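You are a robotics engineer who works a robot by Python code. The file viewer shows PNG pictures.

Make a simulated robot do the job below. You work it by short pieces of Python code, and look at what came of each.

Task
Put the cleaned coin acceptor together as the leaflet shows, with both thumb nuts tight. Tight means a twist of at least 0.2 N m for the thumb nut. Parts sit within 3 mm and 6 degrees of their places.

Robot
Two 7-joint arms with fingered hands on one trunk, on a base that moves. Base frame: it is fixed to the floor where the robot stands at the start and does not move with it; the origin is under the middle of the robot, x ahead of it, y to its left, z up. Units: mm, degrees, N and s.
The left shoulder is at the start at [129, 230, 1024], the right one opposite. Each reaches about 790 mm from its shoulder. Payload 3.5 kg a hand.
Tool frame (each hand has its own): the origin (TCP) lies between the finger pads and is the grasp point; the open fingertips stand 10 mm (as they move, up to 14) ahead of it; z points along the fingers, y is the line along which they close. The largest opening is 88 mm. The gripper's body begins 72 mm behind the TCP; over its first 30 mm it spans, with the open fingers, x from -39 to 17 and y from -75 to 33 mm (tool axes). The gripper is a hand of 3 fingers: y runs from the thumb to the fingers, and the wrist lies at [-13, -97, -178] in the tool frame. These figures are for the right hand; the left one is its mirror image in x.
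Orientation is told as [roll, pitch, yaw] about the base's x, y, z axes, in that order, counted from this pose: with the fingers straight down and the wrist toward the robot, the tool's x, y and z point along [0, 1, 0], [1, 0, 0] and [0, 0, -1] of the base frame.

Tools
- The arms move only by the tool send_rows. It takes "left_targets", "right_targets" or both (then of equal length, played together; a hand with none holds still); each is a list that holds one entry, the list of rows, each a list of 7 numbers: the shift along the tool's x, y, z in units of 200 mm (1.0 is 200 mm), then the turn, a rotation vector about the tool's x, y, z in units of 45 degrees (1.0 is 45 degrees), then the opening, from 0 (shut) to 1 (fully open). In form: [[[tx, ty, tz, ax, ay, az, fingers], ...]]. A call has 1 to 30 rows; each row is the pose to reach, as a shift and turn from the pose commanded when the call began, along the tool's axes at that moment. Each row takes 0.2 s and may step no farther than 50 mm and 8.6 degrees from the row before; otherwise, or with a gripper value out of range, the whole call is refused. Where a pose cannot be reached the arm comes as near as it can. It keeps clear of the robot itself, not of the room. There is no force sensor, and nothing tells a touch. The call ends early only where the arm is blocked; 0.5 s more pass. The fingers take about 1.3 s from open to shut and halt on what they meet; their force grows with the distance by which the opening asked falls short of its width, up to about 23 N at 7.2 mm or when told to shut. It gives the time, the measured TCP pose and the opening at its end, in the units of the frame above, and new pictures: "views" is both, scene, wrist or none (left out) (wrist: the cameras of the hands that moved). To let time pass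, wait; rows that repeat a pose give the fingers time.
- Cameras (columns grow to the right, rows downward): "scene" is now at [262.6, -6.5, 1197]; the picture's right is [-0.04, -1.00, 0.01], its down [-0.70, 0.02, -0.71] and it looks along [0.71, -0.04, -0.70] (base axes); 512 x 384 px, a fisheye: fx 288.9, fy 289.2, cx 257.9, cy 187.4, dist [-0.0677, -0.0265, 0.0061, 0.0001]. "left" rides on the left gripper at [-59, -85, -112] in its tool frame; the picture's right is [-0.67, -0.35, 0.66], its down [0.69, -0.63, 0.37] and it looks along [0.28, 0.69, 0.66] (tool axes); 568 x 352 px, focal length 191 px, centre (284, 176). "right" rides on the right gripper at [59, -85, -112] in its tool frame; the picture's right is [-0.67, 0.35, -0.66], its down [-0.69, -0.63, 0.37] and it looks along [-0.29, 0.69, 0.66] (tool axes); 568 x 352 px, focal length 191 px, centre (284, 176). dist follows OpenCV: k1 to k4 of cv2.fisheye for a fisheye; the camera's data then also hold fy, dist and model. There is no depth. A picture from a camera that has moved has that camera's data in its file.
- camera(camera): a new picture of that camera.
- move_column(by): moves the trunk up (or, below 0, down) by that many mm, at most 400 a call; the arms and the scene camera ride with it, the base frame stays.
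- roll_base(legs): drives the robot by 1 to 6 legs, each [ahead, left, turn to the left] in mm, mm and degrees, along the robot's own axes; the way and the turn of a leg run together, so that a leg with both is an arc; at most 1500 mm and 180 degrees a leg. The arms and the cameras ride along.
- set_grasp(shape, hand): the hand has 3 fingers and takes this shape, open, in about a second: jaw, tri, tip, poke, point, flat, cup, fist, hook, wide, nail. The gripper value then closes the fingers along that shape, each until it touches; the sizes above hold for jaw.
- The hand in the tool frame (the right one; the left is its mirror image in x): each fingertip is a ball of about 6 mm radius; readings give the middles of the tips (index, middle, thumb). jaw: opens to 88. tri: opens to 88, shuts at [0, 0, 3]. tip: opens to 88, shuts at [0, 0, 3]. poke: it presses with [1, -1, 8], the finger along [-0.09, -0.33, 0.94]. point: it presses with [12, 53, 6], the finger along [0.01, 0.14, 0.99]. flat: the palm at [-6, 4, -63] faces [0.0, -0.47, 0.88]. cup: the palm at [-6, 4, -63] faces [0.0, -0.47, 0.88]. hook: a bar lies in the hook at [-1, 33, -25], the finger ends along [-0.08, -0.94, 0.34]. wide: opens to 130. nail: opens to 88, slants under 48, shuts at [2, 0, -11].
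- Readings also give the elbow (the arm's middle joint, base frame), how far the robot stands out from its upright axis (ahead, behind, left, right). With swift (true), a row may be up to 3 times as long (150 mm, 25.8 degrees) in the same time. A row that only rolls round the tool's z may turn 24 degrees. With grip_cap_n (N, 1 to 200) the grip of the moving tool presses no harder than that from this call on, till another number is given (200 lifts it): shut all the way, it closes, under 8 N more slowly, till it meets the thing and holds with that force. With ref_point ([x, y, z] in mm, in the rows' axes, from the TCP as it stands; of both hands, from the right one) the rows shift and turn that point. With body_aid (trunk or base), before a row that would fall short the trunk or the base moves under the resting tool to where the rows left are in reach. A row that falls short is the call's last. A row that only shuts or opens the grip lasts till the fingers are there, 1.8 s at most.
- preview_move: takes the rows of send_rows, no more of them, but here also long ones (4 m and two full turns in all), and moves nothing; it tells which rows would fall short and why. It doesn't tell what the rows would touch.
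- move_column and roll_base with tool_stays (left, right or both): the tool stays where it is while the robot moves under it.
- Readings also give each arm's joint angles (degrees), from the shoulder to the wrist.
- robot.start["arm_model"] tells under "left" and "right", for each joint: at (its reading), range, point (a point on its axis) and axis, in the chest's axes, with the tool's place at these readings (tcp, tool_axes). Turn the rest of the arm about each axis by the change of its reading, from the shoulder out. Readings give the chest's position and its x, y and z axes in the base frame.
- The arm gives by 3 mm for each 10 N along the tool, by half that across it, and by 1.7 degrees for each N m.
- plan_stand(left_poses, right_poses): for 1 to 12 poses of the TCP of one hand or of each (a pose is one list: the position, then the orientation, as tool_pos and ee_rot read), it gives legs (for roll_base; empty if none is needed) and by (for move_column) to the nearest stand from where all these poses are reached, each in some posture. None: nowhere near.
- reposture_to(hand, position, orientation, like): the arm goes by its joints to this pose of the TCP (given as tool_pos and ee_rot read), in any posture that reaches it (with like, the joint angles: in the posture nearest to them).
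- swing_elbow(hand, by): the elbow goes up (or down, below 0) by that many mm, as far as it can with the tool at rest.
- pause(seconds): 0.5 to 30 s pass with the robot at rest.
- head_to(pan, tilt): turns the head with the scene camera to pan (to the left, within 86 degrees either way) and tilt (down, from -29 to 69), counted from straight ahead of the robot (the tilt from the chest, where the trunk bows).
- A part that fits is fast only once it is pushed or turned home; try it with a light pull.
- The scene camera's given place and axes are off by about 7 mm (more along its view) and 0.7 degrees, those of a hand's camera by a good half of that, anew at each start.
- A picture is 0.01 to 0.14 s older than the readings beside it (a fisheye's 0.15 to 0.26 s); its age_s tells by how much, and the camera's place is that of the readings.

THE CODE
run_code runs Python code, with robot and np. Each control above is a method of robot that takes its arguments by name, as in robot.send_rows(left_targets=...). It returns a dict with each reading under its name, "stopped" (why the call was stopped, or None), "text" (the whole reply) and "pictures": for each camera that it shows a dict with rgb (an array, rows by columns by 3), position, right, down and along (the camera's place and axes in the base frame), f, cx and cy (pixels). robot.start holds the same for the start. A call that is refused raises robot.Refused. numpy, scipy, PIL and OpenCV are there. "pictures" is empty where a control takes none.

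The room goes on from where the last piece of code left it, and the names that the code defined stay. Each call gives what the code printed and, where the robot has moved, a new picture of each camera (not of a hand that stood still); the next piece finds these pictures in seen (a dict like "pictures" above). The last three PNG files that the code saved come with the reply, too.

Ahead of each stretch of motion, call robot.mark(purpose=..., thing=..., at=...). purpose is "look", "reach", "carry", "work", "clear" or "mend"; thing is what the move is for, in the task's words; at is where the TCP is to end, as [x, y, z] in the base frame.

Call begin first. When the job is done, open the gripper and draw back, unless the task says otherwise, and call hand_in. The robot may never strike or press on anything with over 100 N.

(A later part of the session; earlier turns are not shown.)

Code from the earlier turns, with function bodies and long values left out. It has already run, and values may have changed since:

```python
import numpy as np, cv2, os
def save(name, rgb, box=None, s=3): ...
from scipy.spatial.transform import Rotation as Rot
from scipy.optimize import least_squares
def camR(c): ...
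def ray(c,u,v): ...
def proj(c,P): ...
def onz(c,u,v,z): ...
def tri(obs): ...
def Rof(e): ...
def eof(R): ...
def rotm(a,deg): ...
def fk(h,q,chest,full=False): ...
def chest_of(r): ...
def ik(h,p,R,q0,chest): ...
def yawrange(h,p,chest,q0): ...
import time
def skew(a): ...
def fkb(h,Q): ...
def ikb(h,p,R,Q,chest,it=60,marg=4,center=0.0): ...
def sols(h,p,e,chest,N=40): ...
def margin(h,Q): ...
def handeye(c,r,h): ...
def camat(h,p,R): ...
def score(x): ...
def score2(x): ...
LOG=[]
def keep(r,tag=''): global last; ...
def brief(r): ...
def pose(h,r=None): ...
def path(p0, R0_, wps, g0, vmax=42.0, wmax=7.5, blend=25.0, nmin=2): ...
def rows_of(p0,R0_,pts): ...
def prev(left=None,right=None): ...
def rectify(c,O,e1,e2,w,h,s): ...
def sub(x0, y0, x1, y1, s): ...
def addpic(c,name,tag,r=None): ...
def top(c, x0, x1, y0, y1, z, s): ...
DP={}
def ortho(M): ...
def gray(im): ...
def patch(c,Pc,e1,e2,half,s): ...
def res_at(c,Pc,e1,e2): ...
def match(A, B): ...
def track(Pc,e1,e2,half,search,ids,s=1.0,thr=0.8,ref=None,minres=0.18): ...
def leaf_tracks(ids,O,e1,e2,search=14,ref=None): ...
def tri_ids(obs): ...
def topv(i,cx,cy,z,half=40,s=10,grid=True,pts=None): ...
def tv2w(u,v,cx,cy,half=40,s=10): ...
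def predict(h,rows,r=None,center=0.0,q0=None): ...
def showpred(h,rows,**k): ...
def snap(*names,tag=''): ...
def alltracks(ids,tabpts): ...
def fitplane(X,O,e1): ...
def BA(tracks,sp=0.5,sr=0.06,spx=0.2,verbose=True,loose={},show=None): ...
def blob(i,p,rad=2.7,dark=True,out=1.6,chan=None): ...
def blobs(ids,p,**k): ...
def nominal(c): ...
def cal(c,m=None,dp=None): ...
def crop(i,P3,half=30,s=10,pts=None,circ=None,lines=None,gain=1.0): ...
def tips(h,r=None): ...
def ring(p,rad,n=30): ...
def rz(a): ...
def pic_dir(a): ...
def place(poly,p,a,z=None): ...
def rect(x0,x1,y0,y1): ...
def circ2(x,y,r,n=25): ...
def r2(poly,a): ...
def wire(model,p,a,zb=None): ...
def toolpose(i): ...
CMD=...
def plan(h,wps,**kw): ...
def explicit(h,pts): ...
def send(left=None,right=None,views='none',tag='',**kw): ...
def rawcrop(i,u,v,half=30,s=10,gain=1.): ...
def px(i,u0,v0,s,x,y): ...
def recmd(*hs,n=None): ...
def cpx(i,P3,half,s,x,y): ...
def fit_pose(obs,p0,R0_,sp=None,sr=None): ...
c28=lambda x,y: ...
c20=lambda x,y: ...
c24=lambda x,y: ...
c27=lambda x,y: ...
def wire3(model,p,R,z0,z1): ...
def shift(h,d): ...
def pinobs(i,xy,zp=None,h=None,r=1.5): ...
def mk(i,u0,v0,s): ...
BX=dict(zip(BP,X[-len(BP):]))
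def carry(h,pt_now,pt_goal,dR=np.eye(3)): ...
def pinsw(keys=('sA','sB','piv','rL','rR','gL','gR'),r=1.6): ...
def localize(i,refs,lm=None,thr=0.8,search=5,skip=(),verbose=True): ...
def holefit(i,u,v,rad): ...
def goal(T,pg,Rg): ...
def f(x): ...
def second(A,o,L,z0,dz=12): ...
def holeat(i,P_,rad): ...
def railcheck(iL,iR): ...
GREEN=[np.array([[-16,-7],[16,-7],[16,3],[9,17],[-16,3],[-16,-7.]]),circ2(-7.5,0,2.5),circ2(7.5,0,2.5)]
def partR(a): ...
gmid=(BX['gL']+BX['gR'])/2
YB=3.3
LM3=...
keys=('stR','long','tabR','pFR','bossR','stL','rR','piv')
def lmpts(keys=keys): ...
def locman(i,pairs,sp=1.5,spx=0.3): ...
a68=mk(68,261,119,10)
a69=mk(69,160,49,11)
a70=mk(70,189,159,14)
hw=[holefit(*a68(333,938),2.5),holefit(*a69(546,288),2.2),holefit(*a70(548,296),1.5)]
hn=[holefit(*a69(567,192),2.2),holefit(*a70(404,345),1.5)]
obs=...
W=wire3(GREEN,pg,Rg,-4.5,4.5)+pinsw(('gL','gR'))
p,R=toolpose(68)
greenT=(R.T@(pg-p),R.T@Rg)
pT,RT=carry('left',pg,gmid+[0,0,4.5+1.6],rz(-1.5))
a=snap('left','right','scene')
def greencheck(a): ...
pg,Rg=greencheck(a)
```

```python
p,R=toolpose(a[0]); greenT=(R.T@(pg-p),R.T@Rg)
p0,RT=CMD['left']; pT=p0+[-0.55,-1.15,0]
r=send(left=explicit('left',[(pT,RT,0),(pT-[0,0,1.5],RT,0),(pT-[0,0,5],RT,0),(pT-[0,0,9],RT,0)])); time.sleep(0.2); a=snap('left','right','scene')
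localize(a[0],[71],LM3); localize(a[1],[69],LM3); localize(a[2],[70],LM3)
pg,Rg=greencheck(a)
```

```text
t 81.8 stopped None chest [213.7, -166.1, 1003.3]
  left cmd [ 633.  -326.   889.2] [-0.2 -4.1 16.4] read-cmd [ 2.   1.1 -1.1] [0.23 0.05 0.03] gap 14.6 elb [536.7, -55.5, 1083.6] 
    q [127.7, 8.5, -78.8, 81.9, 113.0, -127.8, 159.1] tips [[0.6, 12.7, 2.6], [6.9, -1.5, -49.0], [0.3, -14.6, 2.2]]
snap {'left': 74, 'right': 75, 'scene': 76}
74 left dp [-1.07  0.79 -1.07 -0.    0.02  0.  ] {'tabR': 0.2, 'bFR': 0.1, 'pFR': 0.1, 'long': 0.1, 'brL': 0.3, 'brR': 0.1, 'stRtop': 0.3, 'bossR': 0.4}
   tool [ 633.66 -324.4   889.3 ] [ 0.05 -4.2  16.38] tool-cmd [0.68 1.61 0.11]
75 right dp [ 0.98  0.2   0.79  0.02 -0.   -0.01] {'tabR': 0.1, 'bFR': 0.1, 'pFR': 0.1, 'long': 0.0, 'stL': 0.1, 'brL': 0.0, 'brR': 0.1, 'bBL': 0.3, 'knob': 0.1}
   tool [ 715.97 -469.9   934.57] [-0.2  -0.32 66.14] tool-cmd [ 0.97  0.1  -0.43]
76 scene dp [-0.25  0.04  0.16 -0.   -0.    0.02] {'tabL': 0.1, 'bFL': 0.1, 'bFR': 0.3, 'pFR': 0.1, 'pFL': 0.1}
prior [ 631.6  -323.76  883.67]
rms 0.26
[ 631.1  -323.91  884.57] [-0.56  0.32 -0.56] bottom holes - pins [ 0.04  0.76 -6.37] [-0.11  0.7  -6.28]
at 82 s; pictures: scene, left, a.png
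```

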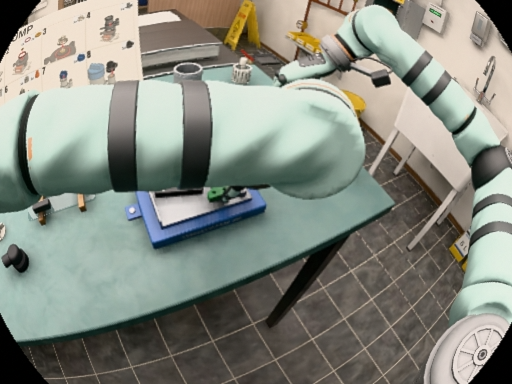

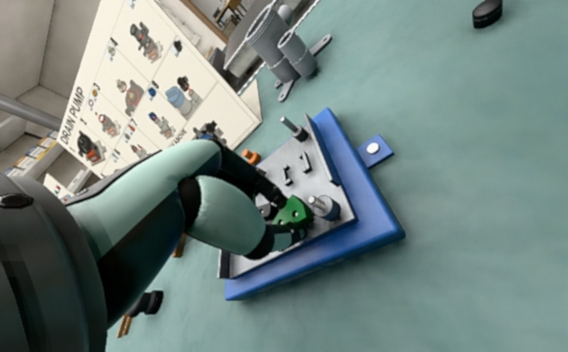

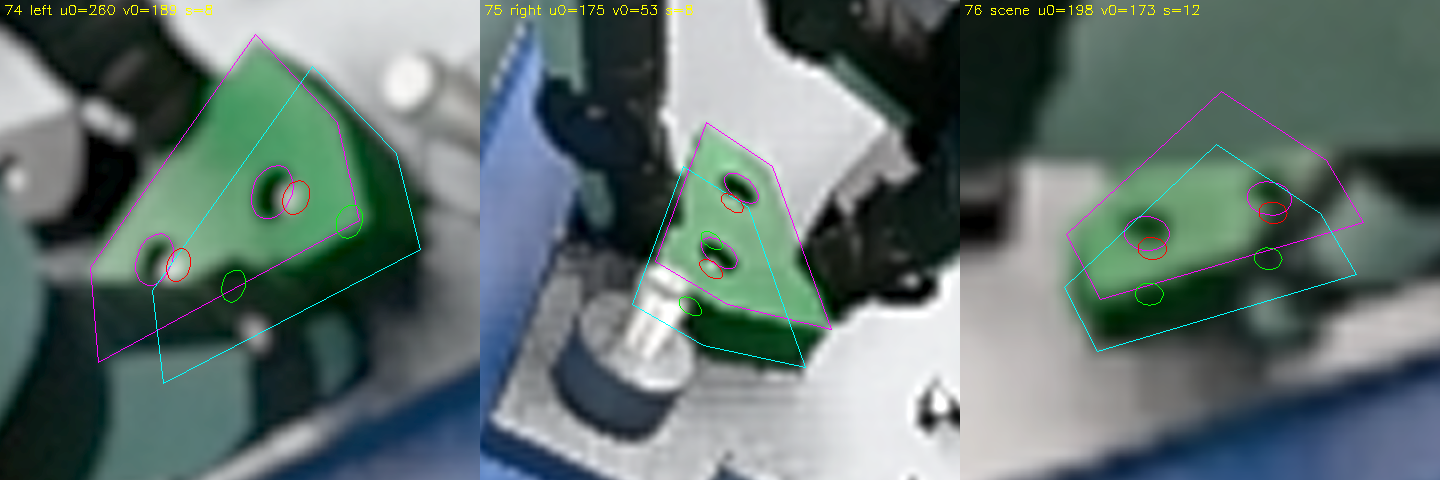

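```python
p0,RT=CMD['left']; pT=p0+[0,-0.4,-1.8]
r=send(left=explicit('left',[(pT,RT,0),(pT,RT,0.31)]))
robot.mark(purpose="clear",thing="green wedge",at=[640,-170,965])
rwL=plan('left',[(pT+[0,0,28],RT,.31,14),([634,-290,950],Rof([0,-2,0]),.35),([640,-170,965],Rof([0,0,-55]),.4)],vmax=35,blend=12); t=prev(rwL); showpred('left',rwL)
if t.startswith('every row'):
    r=send(rwL); time.sleep(0.2); a=snap('left','right','scene')
    localize(a[0],[51,42,43],LM3); localize(a[1],[69],LM3); localize(a[2],[64,56,44],LM3)
    W=wire3(GREEN,gmid+[0,0,-3.4],partR(YB),-4.5,4.5)
    save('a.png',np.hstack([crop(a[0],[655,-325,885],45,8,gain=1.3,lines=W),crop(a[1],[655,-325,885],45,8,gain=1.,lines=W)]),None,1)
    save('b.png',np.vstack([np.hstack([topv(i,681,-335,884,20,12) for i in(54,55,68)]),np.hstack([topv(i,681,-335,884,20,12) for i in(43,a[0],a[1])]),np.hstack([topv(i,937,-533,860,20,12) for i in(a[1],63,a[2])])]),None,1)
```

```text
t 83.5 stopped None chest [213.5, -165.7, 1003.3]
  left cmd [ 633.  -326.4  887.4] [-0.2 -4.1 16.4] read-cmd [0.9 1.8 2.8] [0.14 0.02 0.22] gap 28.2 elb [536.7, -55.5, 1083.6] 
    q [127.6, 8.6, -78.7, 81.8, 112.8, -127.7, 158.9] tips [[0.8, 20.4, 3.9], [7.2, -3.5, -40.6], [-0.6, -20.8, 1.9]]
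13 rows: every row is in reach
left fingertips at the last pose, as now bent (base frame): [[653.0, -186.0, 961.0], [646.0, -163.0, 1005.0], [629.0, -152.0, 962.0]]
left pred q [  94.   38.  -33.  111.  113. -116.   66.] err 0.0 elbow end [563. 148. 977.] min elbow z 977
t 86.6 stopped None chest [214.7, -164.3, 1000.7]
  left cmd [ 640. -170.  965.] [  0.   0. -55.] read-cmd [ 2.8  2.2 -2.5] [-0.11 -0.2   0.  ] gap 32.8 elb [563.3, 150.4, 975.6] 
    q [94.6, 38.9, -33.9, 110.9, 112.1, -114.2, 65.3] tips [[-0.6, 23.2, 3.8], [7.0, -2.9, -38.9], [0.1, -23.6, 3.3]]
snap {'left': 77, 'right': 78, 'scene': 79}
77 left dp [ 0.25 -1.92  1.    0.04  0.01  0.03] {'tabL': 0.7, 'bFL': 0.2, 'bFR': 0.5, 'long': 0.2, 'stL': 0.2, 'brL': 0.2, 'brR': 0.6, 'bBL': 0.1, 'stRtop': 0.3, 'bossR': 1.1}
   tool [ 642.82 -170.16  962.45] [  0.07  -0.24 -55.14] tool-cmd [ 2.82 -0.16 -2.55]
78 right dp [ 0.94  0.29  0.43  0.03  0.01 -0.03] {'tabR': 0.1, 'bFR': 0.1, 'pFR': 0.1, 'long': 0.1, 'stL': 0.1, 'brL': 0.1, 'brR': 0.1, 'bBL': 0.2, 'knob': 0.2}
   tool [ 715.9  -470.32  934.68] [-0.16 -0.34 66.16] tool-cmd [ 0.9  -0.32 -0.32]
79 scene dp [-0.3  -0.41 -0.76 -0.01 -0.   -0.03] {'tabL': 0.3, 'tabR': 0.2, 'bFL': 0.1, 'bFR': 0.1, 'pFR': 0.4, 'long': 0.4, 'stL': 0.3, 'brL': 0.0, 'brR': 0.0, 'bBL': 0.2, 'pFL': 0.2, 'knob': 0.1, 'stRtop': 0.1, 'bossR': 0.1}
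at 87 s; pictures: scene, left, a.png, b.png
```

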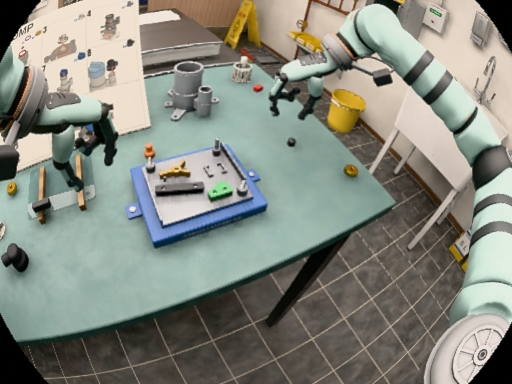

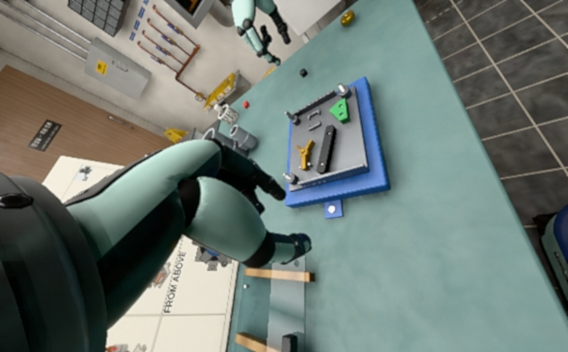

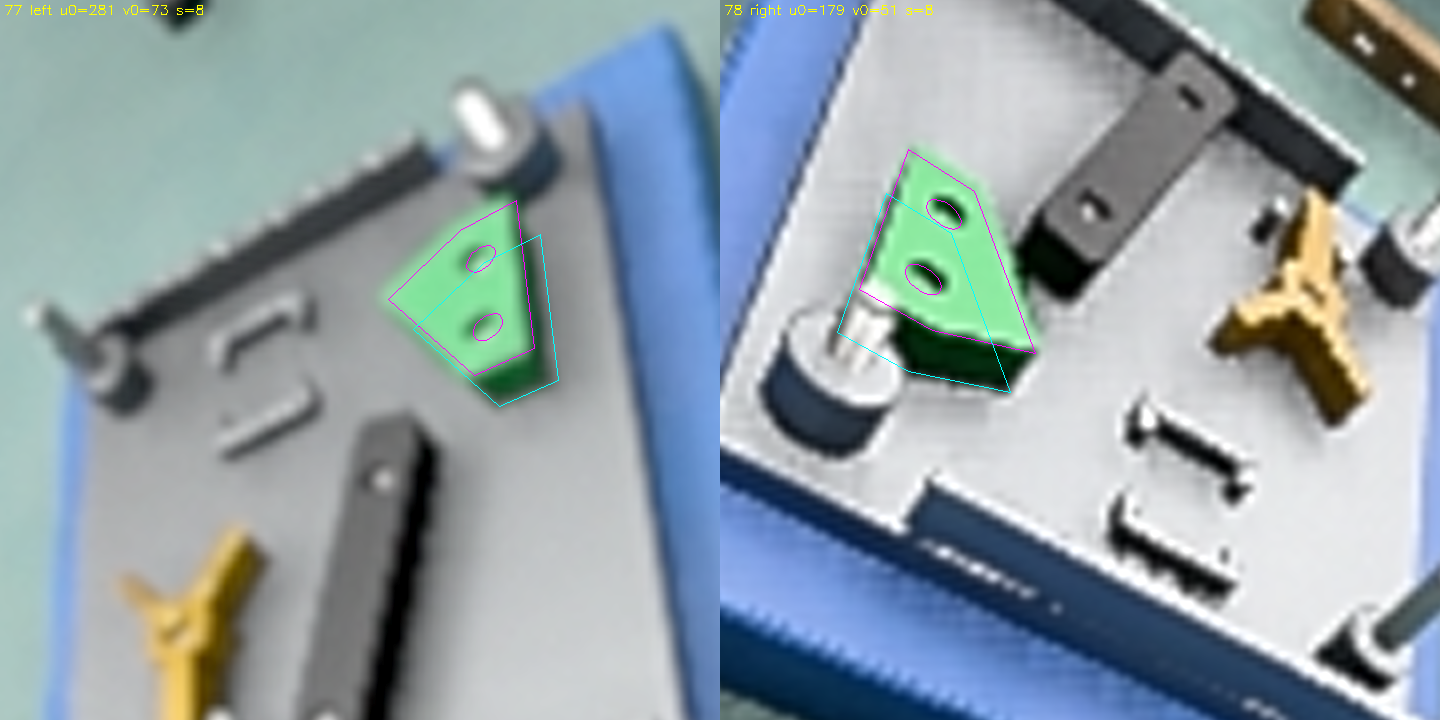

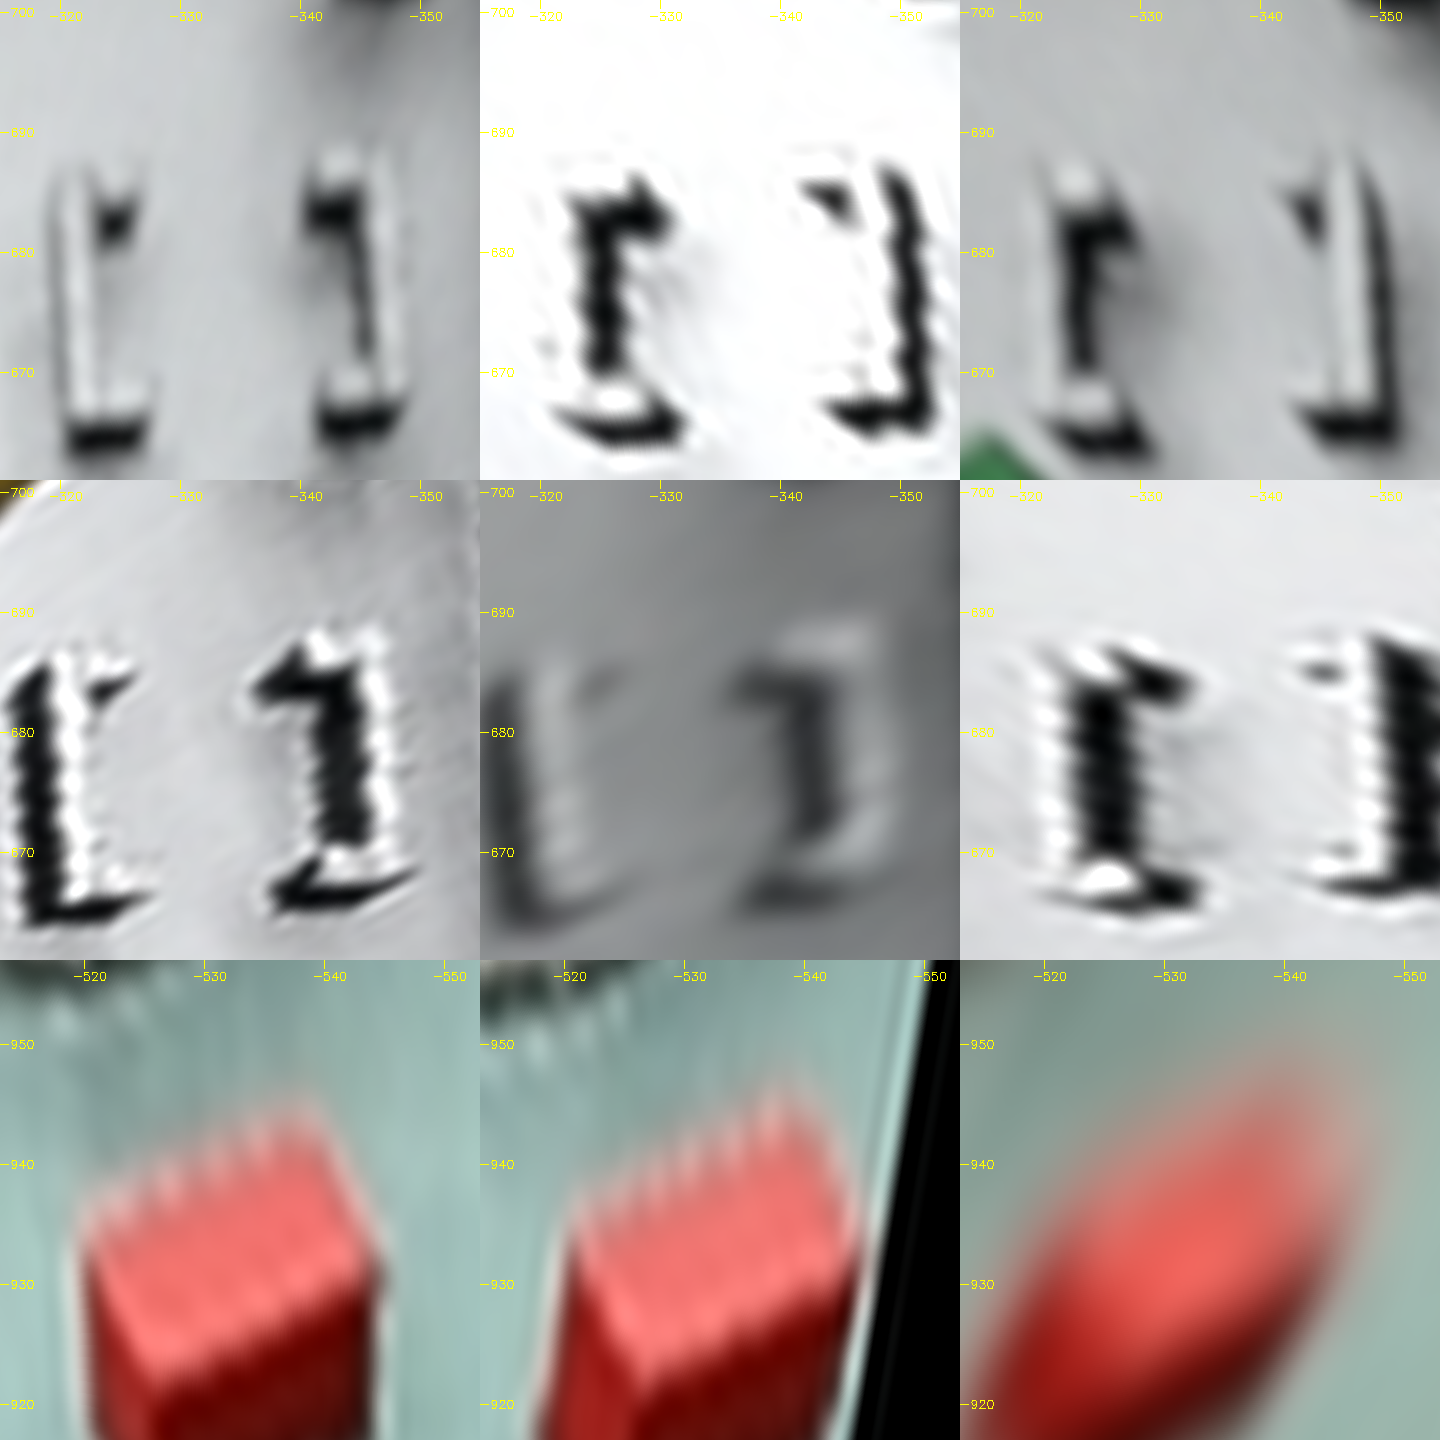

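```python
save('a.png',np.hstack([crop(78,[960,-520,875],45,8),crop(79,[960,-520,875],24,15)]),None,1)
BR_=[np.array([[-8,8],[-11,8],[-11,-8],[-8,-8],[-8,-10.5],[-13.5,-10.5],[-13.5,10.5],[-8,10.5],[-8,8.]])]; BR_.append(BR_[0]*[-1,1])
pk=np.array([677.7,-333.8,883.])
W=wire(BR_,pk,YB,878.3)
save('b.png',np.vstack([np.hstack([crop(i,pk,24,15,lines=W) for i in(54,55)]),np.hstack([crop(i,pk,24,15,lines=W) for i in(68,43)])]),None,1)
```

```text
at 87 s; pictures: a.png, b.png
```

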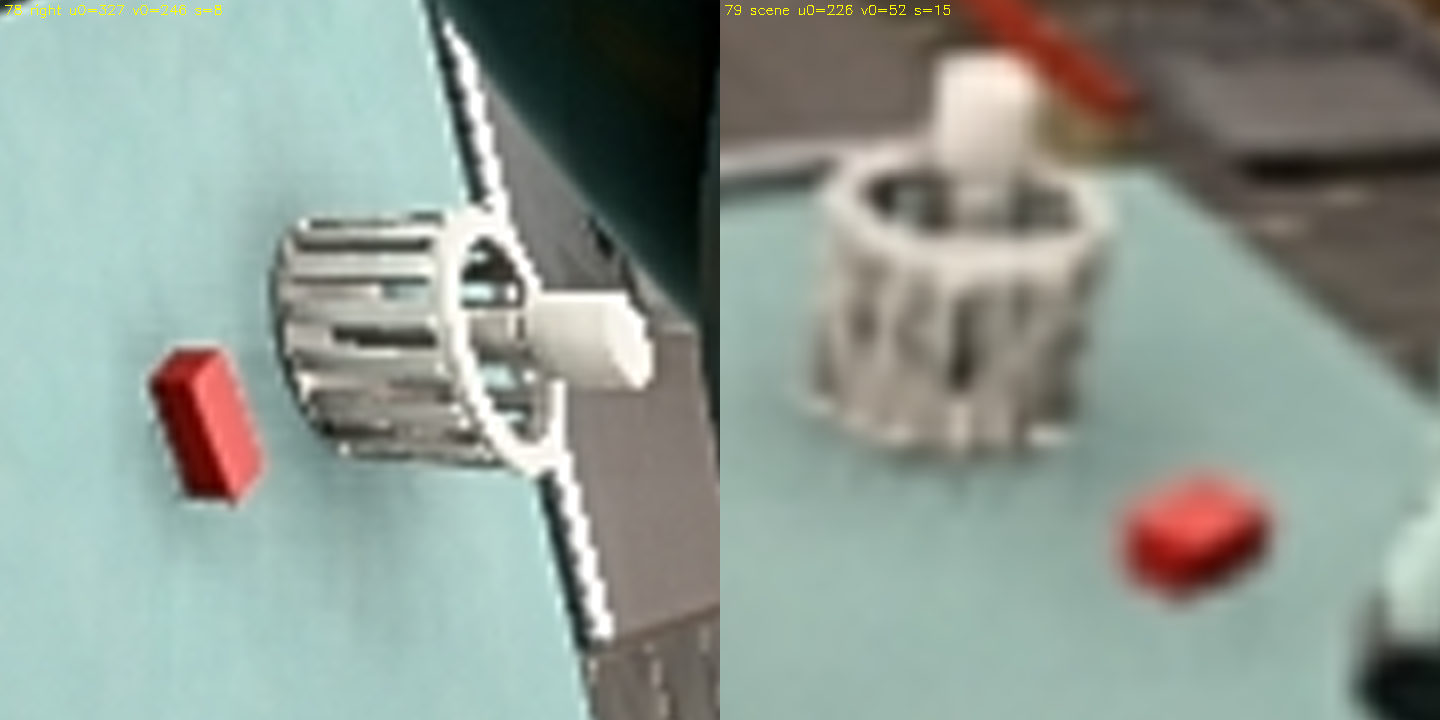

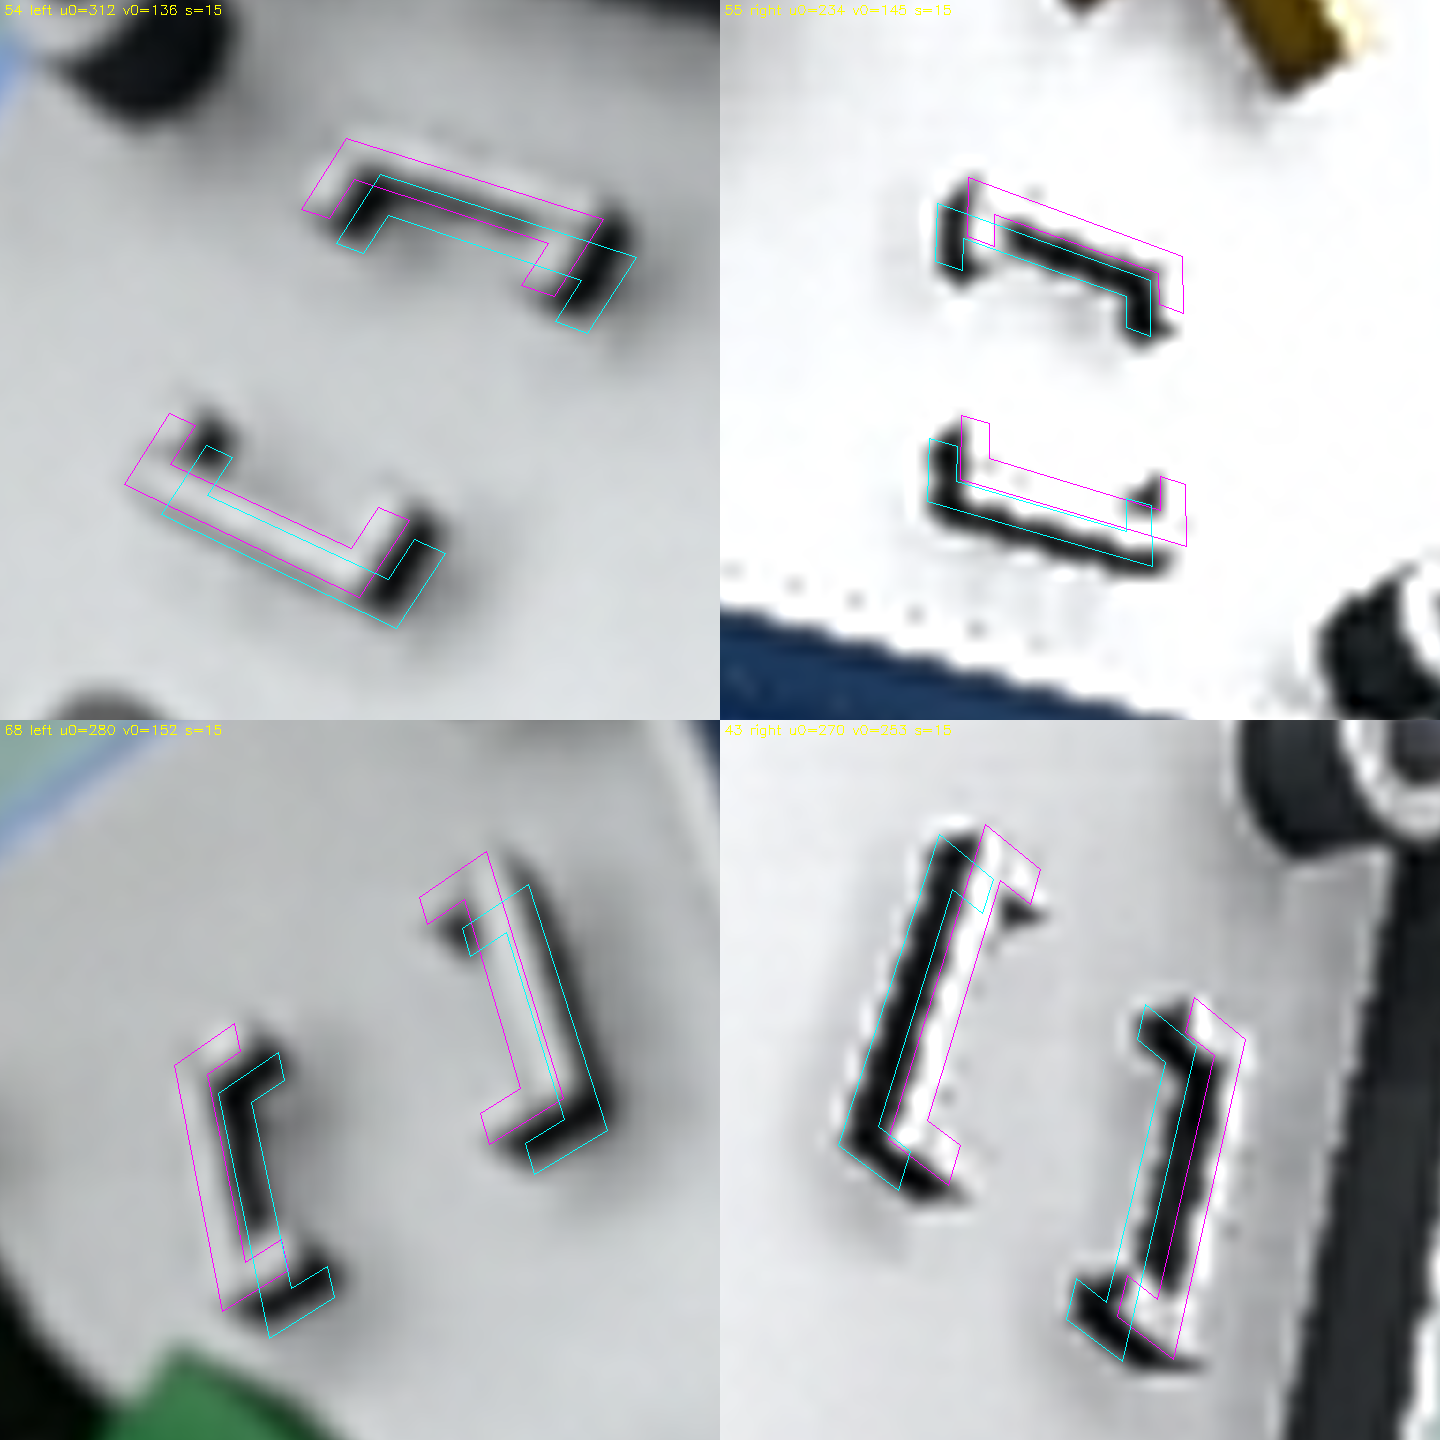

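```python
pk=np.array([677.8,-334.4,883.])
a78=mk(78,327,246,8); a79=mk(79,226-48,52,15)
kt=tri_ids([a78(635,342),a79(990,65)]); rc=tri_ids([a78(500,338),a79(968,205)]); print(kt,rc)
print('rim',onz(cal(78),*a78(478,203)[1:],rc[0][2]),onz(cal(78),*a78(535,474)[1:],rc[0][2]),onz(cal(78),*a78(440,300)[1:],rc[0][2]))
RED=[rect(-10,10,-7,7)]
rd=np.array([933,-532.5,860.]); print(tri_ids([a78(226,422),a79(1203,508)]))
bc=rc[0]; print(Rof([0,0,28]).T@(bc-rd))
W=wire(RED,rd,27,851)+[ring([bc[0],bc[1],z],21) for z in(851,bc[2])]
save('a.png',np.hstack([crop(78,[960,-520,875],45,8,lines=W),crop(79,[960,-520,875],24,15,lines=W)]),None,1)
# side view of the right hand's fingers (tip shape) from the left camera, for their reach
p,R=toolpose(78); grid=[p+R@np.array([0,y,z]) for y in range(-60,61,10) for z in range(-80,11,10)]
save('b.png',crop(79,p+R@[0,0,-30],40,14,gain=1.5,pts=grid),None,1)
```

```text
(array([ 996.92, -515.21,  914.12]), [array([0.7, 0.1]), array([-0. ,  0.4])]) (array([ 995.96, -514.87,  888.12]), [array([0.5, 0.1]), array([-0. ,  0.3])])
rim [ 997.29 -489.33  888.12] [ 996.84 -538.34  888.12] [ 970.52 -509.3   888.12]
(array([ 930.96, -531.94,  861.75]), [array([0.6, 0. ]), array([0. , 0.4])])
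[-13.99  63.87 -28.12]
at 87 s; pictures: a.png, b.png
```

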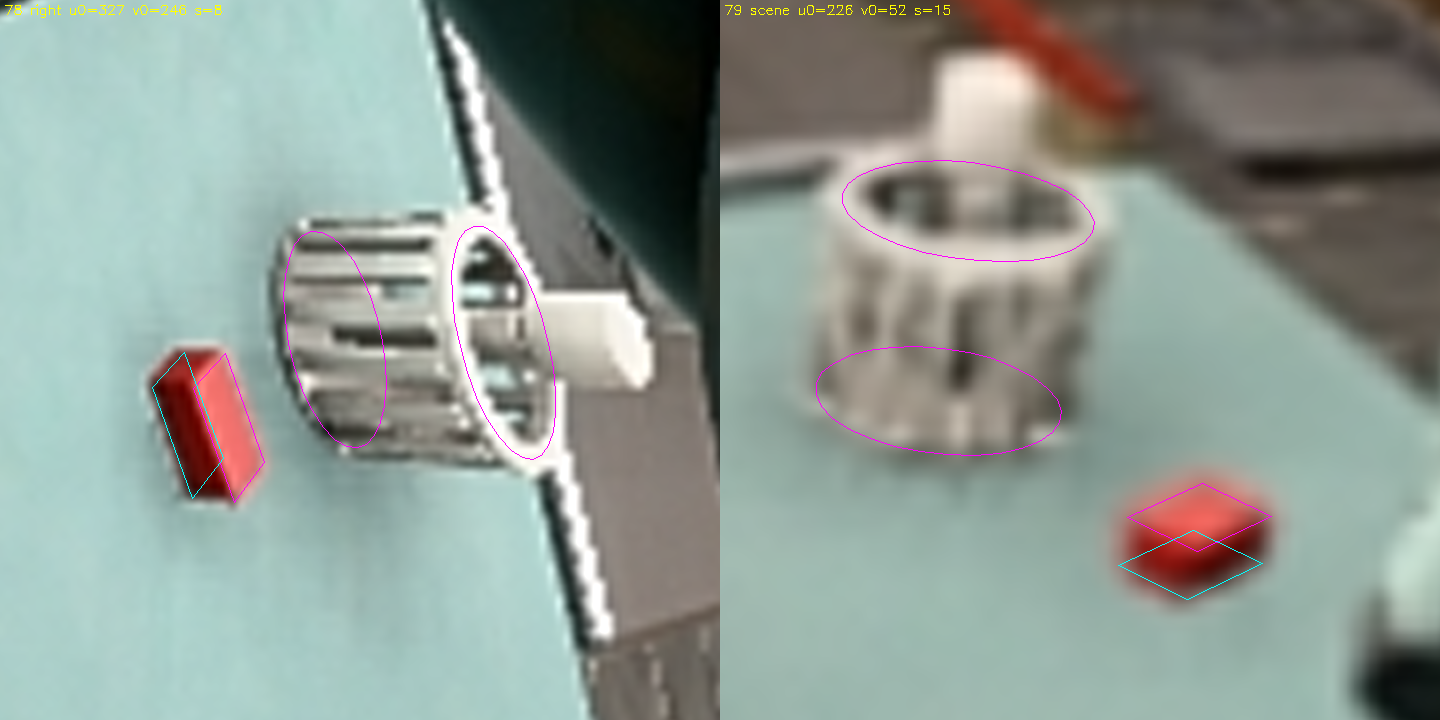

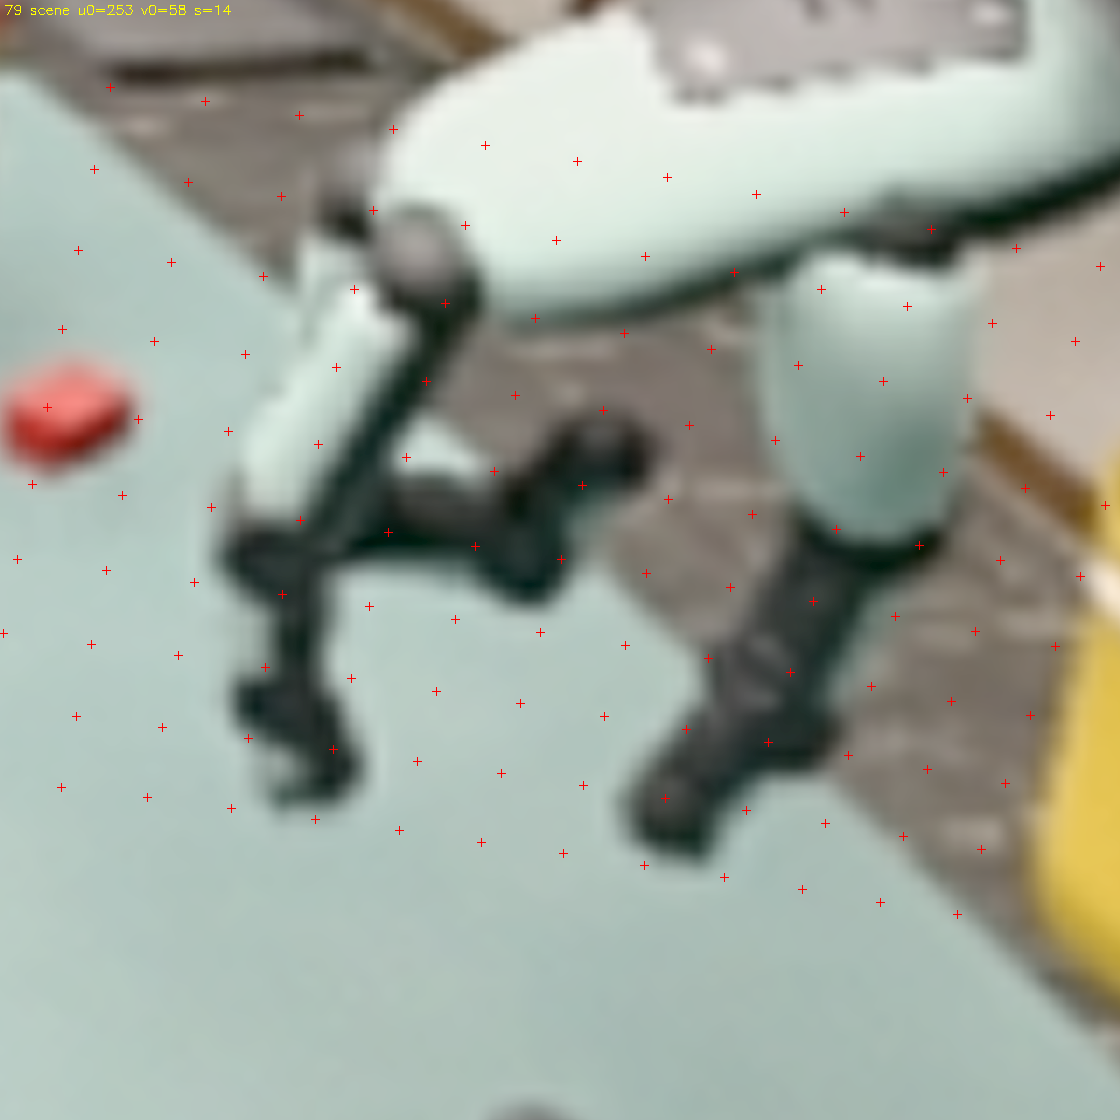

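```python
robot.mark(purpose="reach",thing="red block",at=[933,-532,861])
old={h:pose(h)[0] for h in('left','right')}
r=keep(robot.roll_base(legs=[[75,0,0]]),'roll5'); brief(r); recmd()
RR=Rof([0,-4,27]); pH=rd+[0,0,42]-2*RR[:,1]
rwR=plan('right',[([900,-540,925],Rof([0,-2,35]),.27),(pH,RR,.25,20)],vmax=35); t=prev(None,rwR); showpred('right',rwR)
if t.startswith('every row'):
    r=send(right=rwR); time.sleep(0.2); a=snap('left','right','scene')
    W=wire(RED,rd,27,851)+[ring([bc[0],bc[1],z],25) for z in(851,bc[2])]
    save('a.png',np.hstack([crop(a[1],rd,45,8,lines=W),topv(a[1],933,-532,860,30,12)]),None,1)
```

```text
t 88.2 stopped None base [211.5, -161.7, 0.2] chest [288.1, -164.3, 1000.0]
  left [714.7, -168.4, 963.3] [0.1, -0.2, -55.0] gap 32.8 q [94.8, 39.0, -34.0, 110.9, 112.3, -114.2, 65.5] elb [633.0, 151.1, 976.0]
  right [788.3, -470.0, 935.1] [0.1, -0.3, 66.0] gap 31.9 q [83.1, 86.4, -43.4, 89.7, 146.6, -91.3, -12.3] elb [497.1, -659.5, 1037.3]
  pics {'scene': 80}
8 rows: every row is in reach
right fingertips at the last pose, as now bent (base frame): [[952.0, -522.0, 901.0], [931.0, -540.0, 942.0], [913.0, -542.0, 899.0]]
right pred q [ 89.  73. -51.  63. 118. -74.   3.] err 0.0 elbow end [ 557. -616. 1016.] min elbow z 1016
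t 91.1 stopped None chest [288.6, -164.5, 1000.4]
  right cmd [ 931.2 -533.4  901.9] [-0. -4. 27.] read-cmd [2.2 1.4 1.2] [ 0.   -0.22 -0.01] gap 20.0 elb [554.8, -618.4, 1010.4] 
    q [88.8, 72.3, -49.1, 62.9, 117.4, -74.9, 3.2] tips [[-0.2, 17.2, 4.1], [-6.5, -2.9, -39.1], [-0.5, -17.5, 3.2]]
snap {'left': 81, 'right': 82, 'scene': 83}
at 91 s; pictures: scene, right, left, a.png
```

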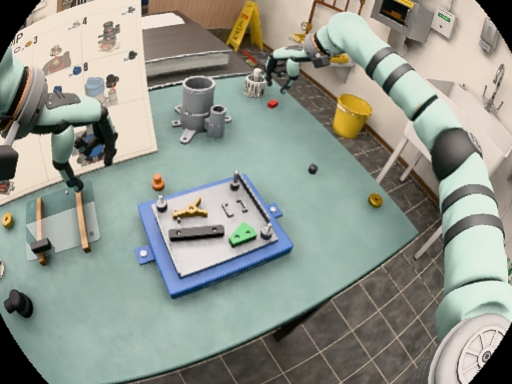

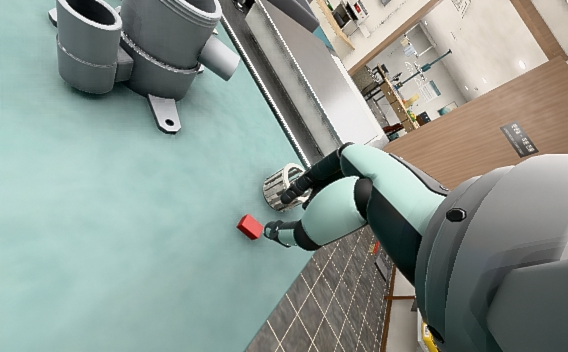

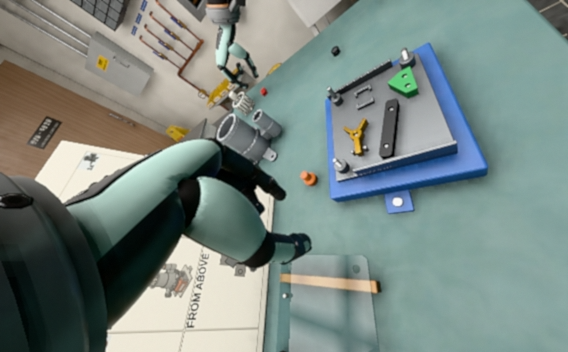

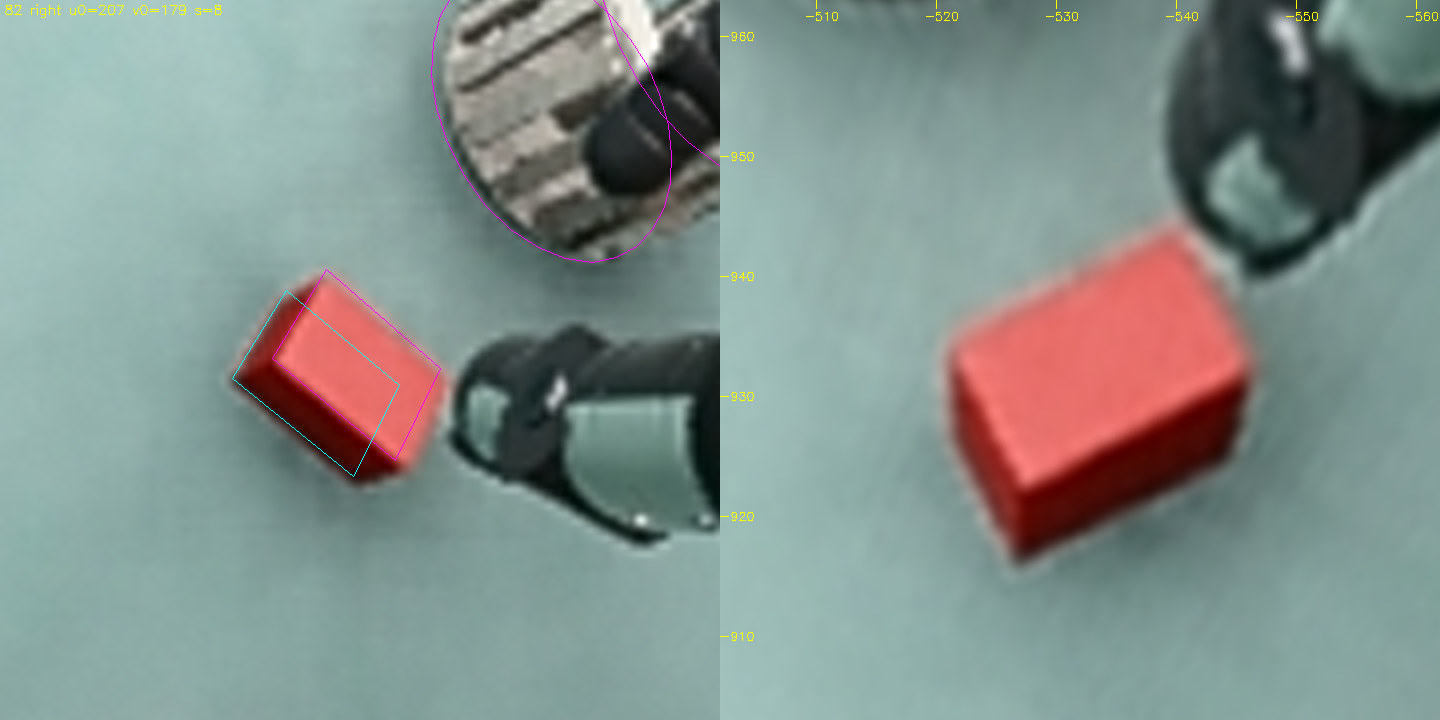

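```python
p,R=toolpose(82); print(p); CMD['right']=(p-[0,0,0.4],CMD['right'][1])
RR=Rof([0,-4,29.7]); rd=np.array([933.3,-533.7,860.]); pG=rd+0.3*RR[:,1]; pG[2]=860.8
rw=plan('right',[(pG+[0,0,20],RR,.26),(pG,RR,.26,9)],vmax=14,blend=8); rw.append(rw[-1][:6]+[0.])
r=send(right=rw,grip_cap_n=8); time.sleep(0.1); a0=snap('right')
robot.mark(purpose="carry",thing="red block",at=[677.8,-334.4,888])
r=send(right=explicit('right',[(pG+[0,0,z],RR,0) for z in (5,12)])); time.sleep(0.2); a=snap('right','scene')
save('a.png',np.hstack([rawcrop(i,281,208,36,10,1.4) for i in(a0[0],a[0])]),None,1)
```

```text
[ 933.5  -531.98  903.07]
t 93.5 stopped None chest [287.5, -163.9, 1001.4]
  right cmd [ 933.6 -533.6  860.8] [ 0.  -4.  29.7] read-cmd [-1.5 -0.3  0.9] [ 0.09  0.05 -0.19] gap 9.1 elb [556.6, -617.7, 991.6] 
    q [83.5, 71.0, -47.6, 62.4, 117.4, -71.1, -2.9] tips [[1.0, 8.2, 4.1], [-7.5, -3.0, -43.2], [0.5, -11.7, 1.6]]
snap {'right': 84}
t 94.3 stopped None chest [288.0, -164.0, 1001.4]
  right cmd [ 933.6 -533.6  872.8] [ 0.  -4.  29.7] read-cmd [-2.3 -0.3 -0.4] [-0.  -0.  -0.2] gap 8.3 elb [554.9, -615.4, 997.8] 
    q [84.7, 71.3, -47.5, 62.4, 117.9, -72.6, -2.0] tips [[1.0, 8.2, 4.1], [-7.8, -1.7, -48.6], [0.5, -11.7, 1.6]]
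snap {'right': 85, 'scene': 86}
at 94 s; pictures: scene, right, a.png
```

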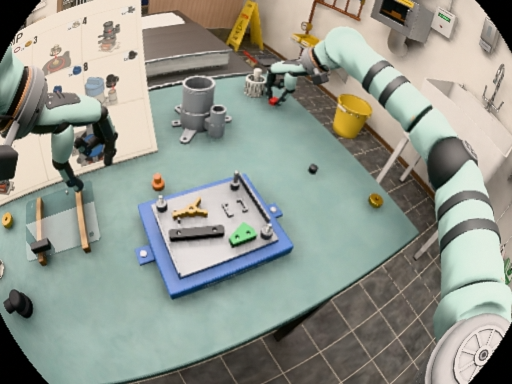

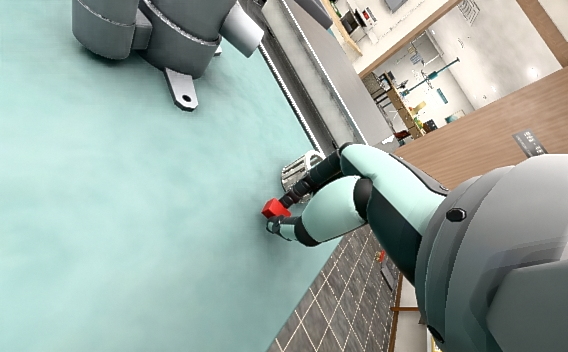

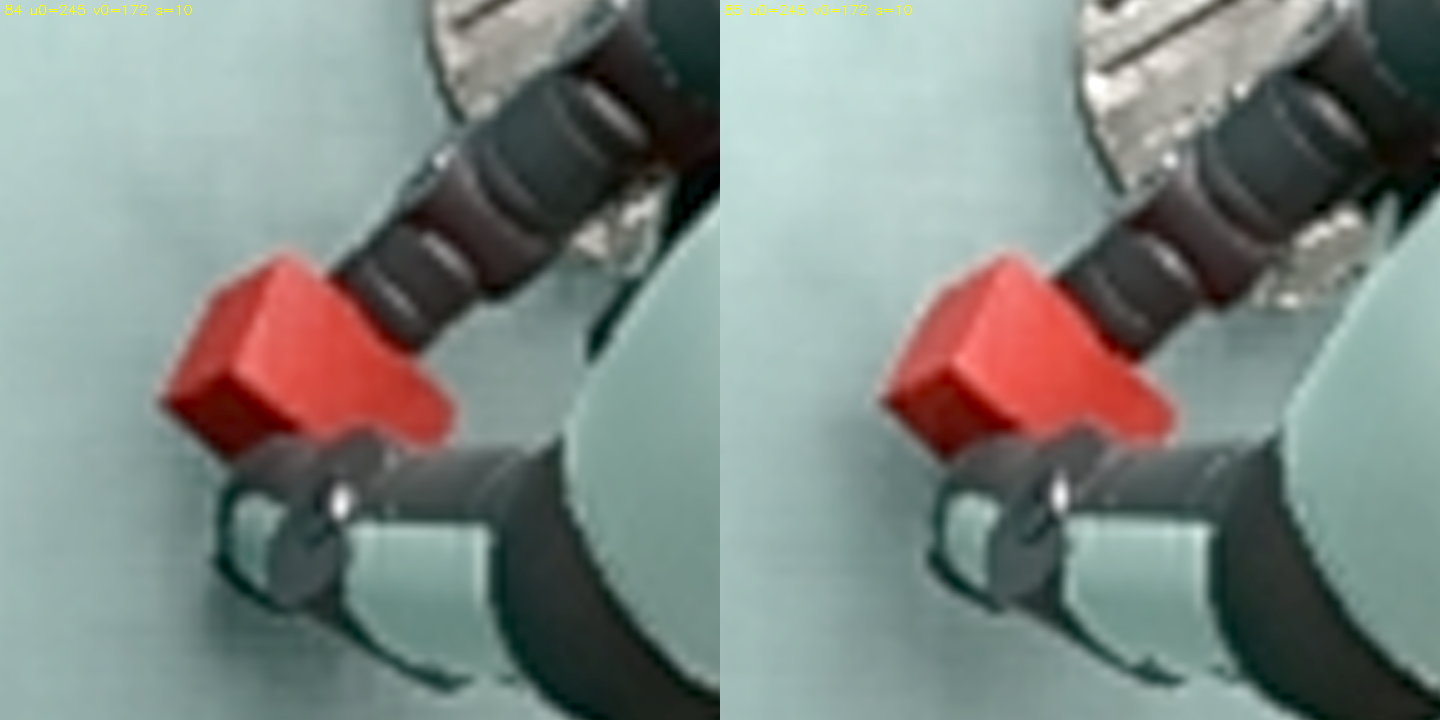

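```python
a85=mk(85,245-72,172,10)
Lr,Wr,Hr=10.4,6.5,4.6
obs=[((-Lr,Wr,Hr),a85(1006,250)),((-Lr,-Wr,Hr),a85(955,362)),((Lr,Wr,Hr),a85(1181,405)),((-Lr,-Wr,-Hr),a85(879,402)),((-Lr,Wr,-Hr),a85(932,291))]
p,R=toolpose(85); prd,Rrd=fit_pose(obs,p+R@[0,-1.7,5.7],partR(29.7),sp=1.,sr=3.); redT=(R.T@(prd-p),R.T@Rrd); print(redT[0],Rot.from_matrix(partR(29.7).T@Rrd).as_rotvec(degrees=True))
RED=[rect(-Lr,Lr,-Wr,Wr)]
CMD['right']=(CMD['right'][0]+[-1.2,-0.2,0.2],CMD['right'][1])
pT,RT=goal(redT,pk+[0,0,Hr+12],partR(YB)); print(pT,eof(RT))
p0=CMD['right'][0]
rwR=plan('right',[(p0+[-6,-3,30],RR,0,20),([880,-520,935],Rof([0,-4,27]),0),([700,-400,940],Rof([0,-4,8]),0),(pT+[-3,-4,28],RT,0,30),(pT,RT,0,14)],vmax=40,blend=18); t=prev(None,rwR); showpred('right',rwR)
if t.startswith('every row'):
    r=send(right=rwR); time.sleep(0.2); a=snap('left','right','scene')
    LM4={k:v for k,v in LM3.items() if k not in('brL','brR')}
    for k in('gL','gR'): LM4[k+'h']=(BX[k]+[0,0,1],7.)
    localize(81,[77,51],LM3); localize(83,[79],LM3)
    localize(a[0],[81],LM4); localize(a[1],[52,46,43],LM4); localize(a[2],[83],LM4)
    p,R=toolpose(a[1]); prd=p+R@redT[0]; Rrd=R@redT[1]; W=wire3(RED,prd,Rrd,-Hr,Hr)+[(x,(255,0,0)) for x in wire(BR_,pk,YB)]
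    save('a.png',np.vstack([np.hstack([crop(a[1],prd-[0,0,6],36,10,gain=1.2,lines=W),crop(a[0],prd-[0,0,6],24,15,gain=1.3,lines=W)]),np.hstack([crop(a[2],prd-[0,0,6],24,15,gain=1.2,lines=W),crop(a[1],prd-[0,0,6],72,5,gain=1.2,pts=lmpts())])]),None,1)
```

```text
rms 0.3
[ 1.33 -1.8   4.45] [-1.99 -1.41  0.1 ]
[ 679.2  -335.77  904.17] [ 1.47 -5.99  2.91]
14 rows: every row is in reach
right fingertips at the last pose, as now bent (base frame): [[689.0, -334.0, 900.0], [673.0, -344.0, 952.0], [668.0, -336.0, 900.0]]
right pred q [  68.   54.  -16.  142.  128. -162.  139.] err 8.9 elbow end [ 568. -581.  902.] min elbow z 902
t 97.5 stopped None chest [289.4, -164.4, 1000.6]
  right cmd [ 679.2 -335.8  904.2] [ 1.5 -6.   2.9] read-cmd [ 0.1  0.7 -0.3] [-0.08  0.18  0.08] gap 8.2 elb [555.1, -609.4, 939.6] 
    q [71.1, 63.2, -21.9, 144.5, 113.3, -140.1, 127.3] tips [[1.0, 8.2, 4.1], [-7.8, -1.7, -48.6], [0.5, -11.7, 1.6]]
snap {'left': 87, 'right': 88, 'scene': 89}
81 left dp [-0.49 -1.09  0.    0.01  0.    0.04] {'tabL': 0.1, 'bFL': 1.1, 'bFR': 0.7, 'stL': 0.4, 'brR': 0.4, 'bBL': 0.8, 'pFL': 1.7, 'stRtop': 0.9, 'bossR': 1.9}
   tool [ 715.92 -168.78  963.61] [  0.05  -0.2  -55.04] tool-cmd [ 1.22 -0.38  0.31]
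83 scene dp [ 0.04 -0.34 -0.24  0.02 -0.01 -0.04] {'tabL': 0.1, 'tabR': 0.2, 'bFL': 0.5, 'pFR': 0.0, 'long': 0.7, 'stL': 0.6, 'brL': 0.2, 'brR': 0.1, 'bBL': 0.1, 'pFL': 0.3, 'knob': 0.4, 'bossR': 0.0}
87 left dp [-0.52 -0.96  0.    0.06  0.02  0.02] {'tabL': 0.1, 'bFL': 0.0, 'bFR': 0.2, 'pFR': 0.1, 'long': 0.9, 'stL': 0.1, 'bBL': 0.1, 'pFL': 0.2, 'knob': 0.0, 'stRtop': 0.2, 'bossR': 0.1, 'gLh': 0.1, 'gRh': 0.1}
   tool [ 715.82 -168.38  963.88] [  0.01  -0.25 -55.06] tool-cmd [1.12 0.02 0.58]
88 right dp [-0.97 -1.12  0.32  0.02 -0.01 -0.01] {'tabL': 0.1, 'bBL': 0.3}
   tool [ 680.07 -333.6   903.61] [ 1.43 -5.75  3.07] tool-cmd [ 0.87  2.17 -0.56]
89 scene dp [ 0.19 -0.3   0.36  0.01 -0.01 -0.01] {'tabL': 0.1, 'bFL': 0.1, 'pFR': 0.2, 'stL': 0.0, 'bBL': 0.1, 'pFL': 0.1, 'knob': 0.1}
at 97 s; pictures: scene, right, a.png
```

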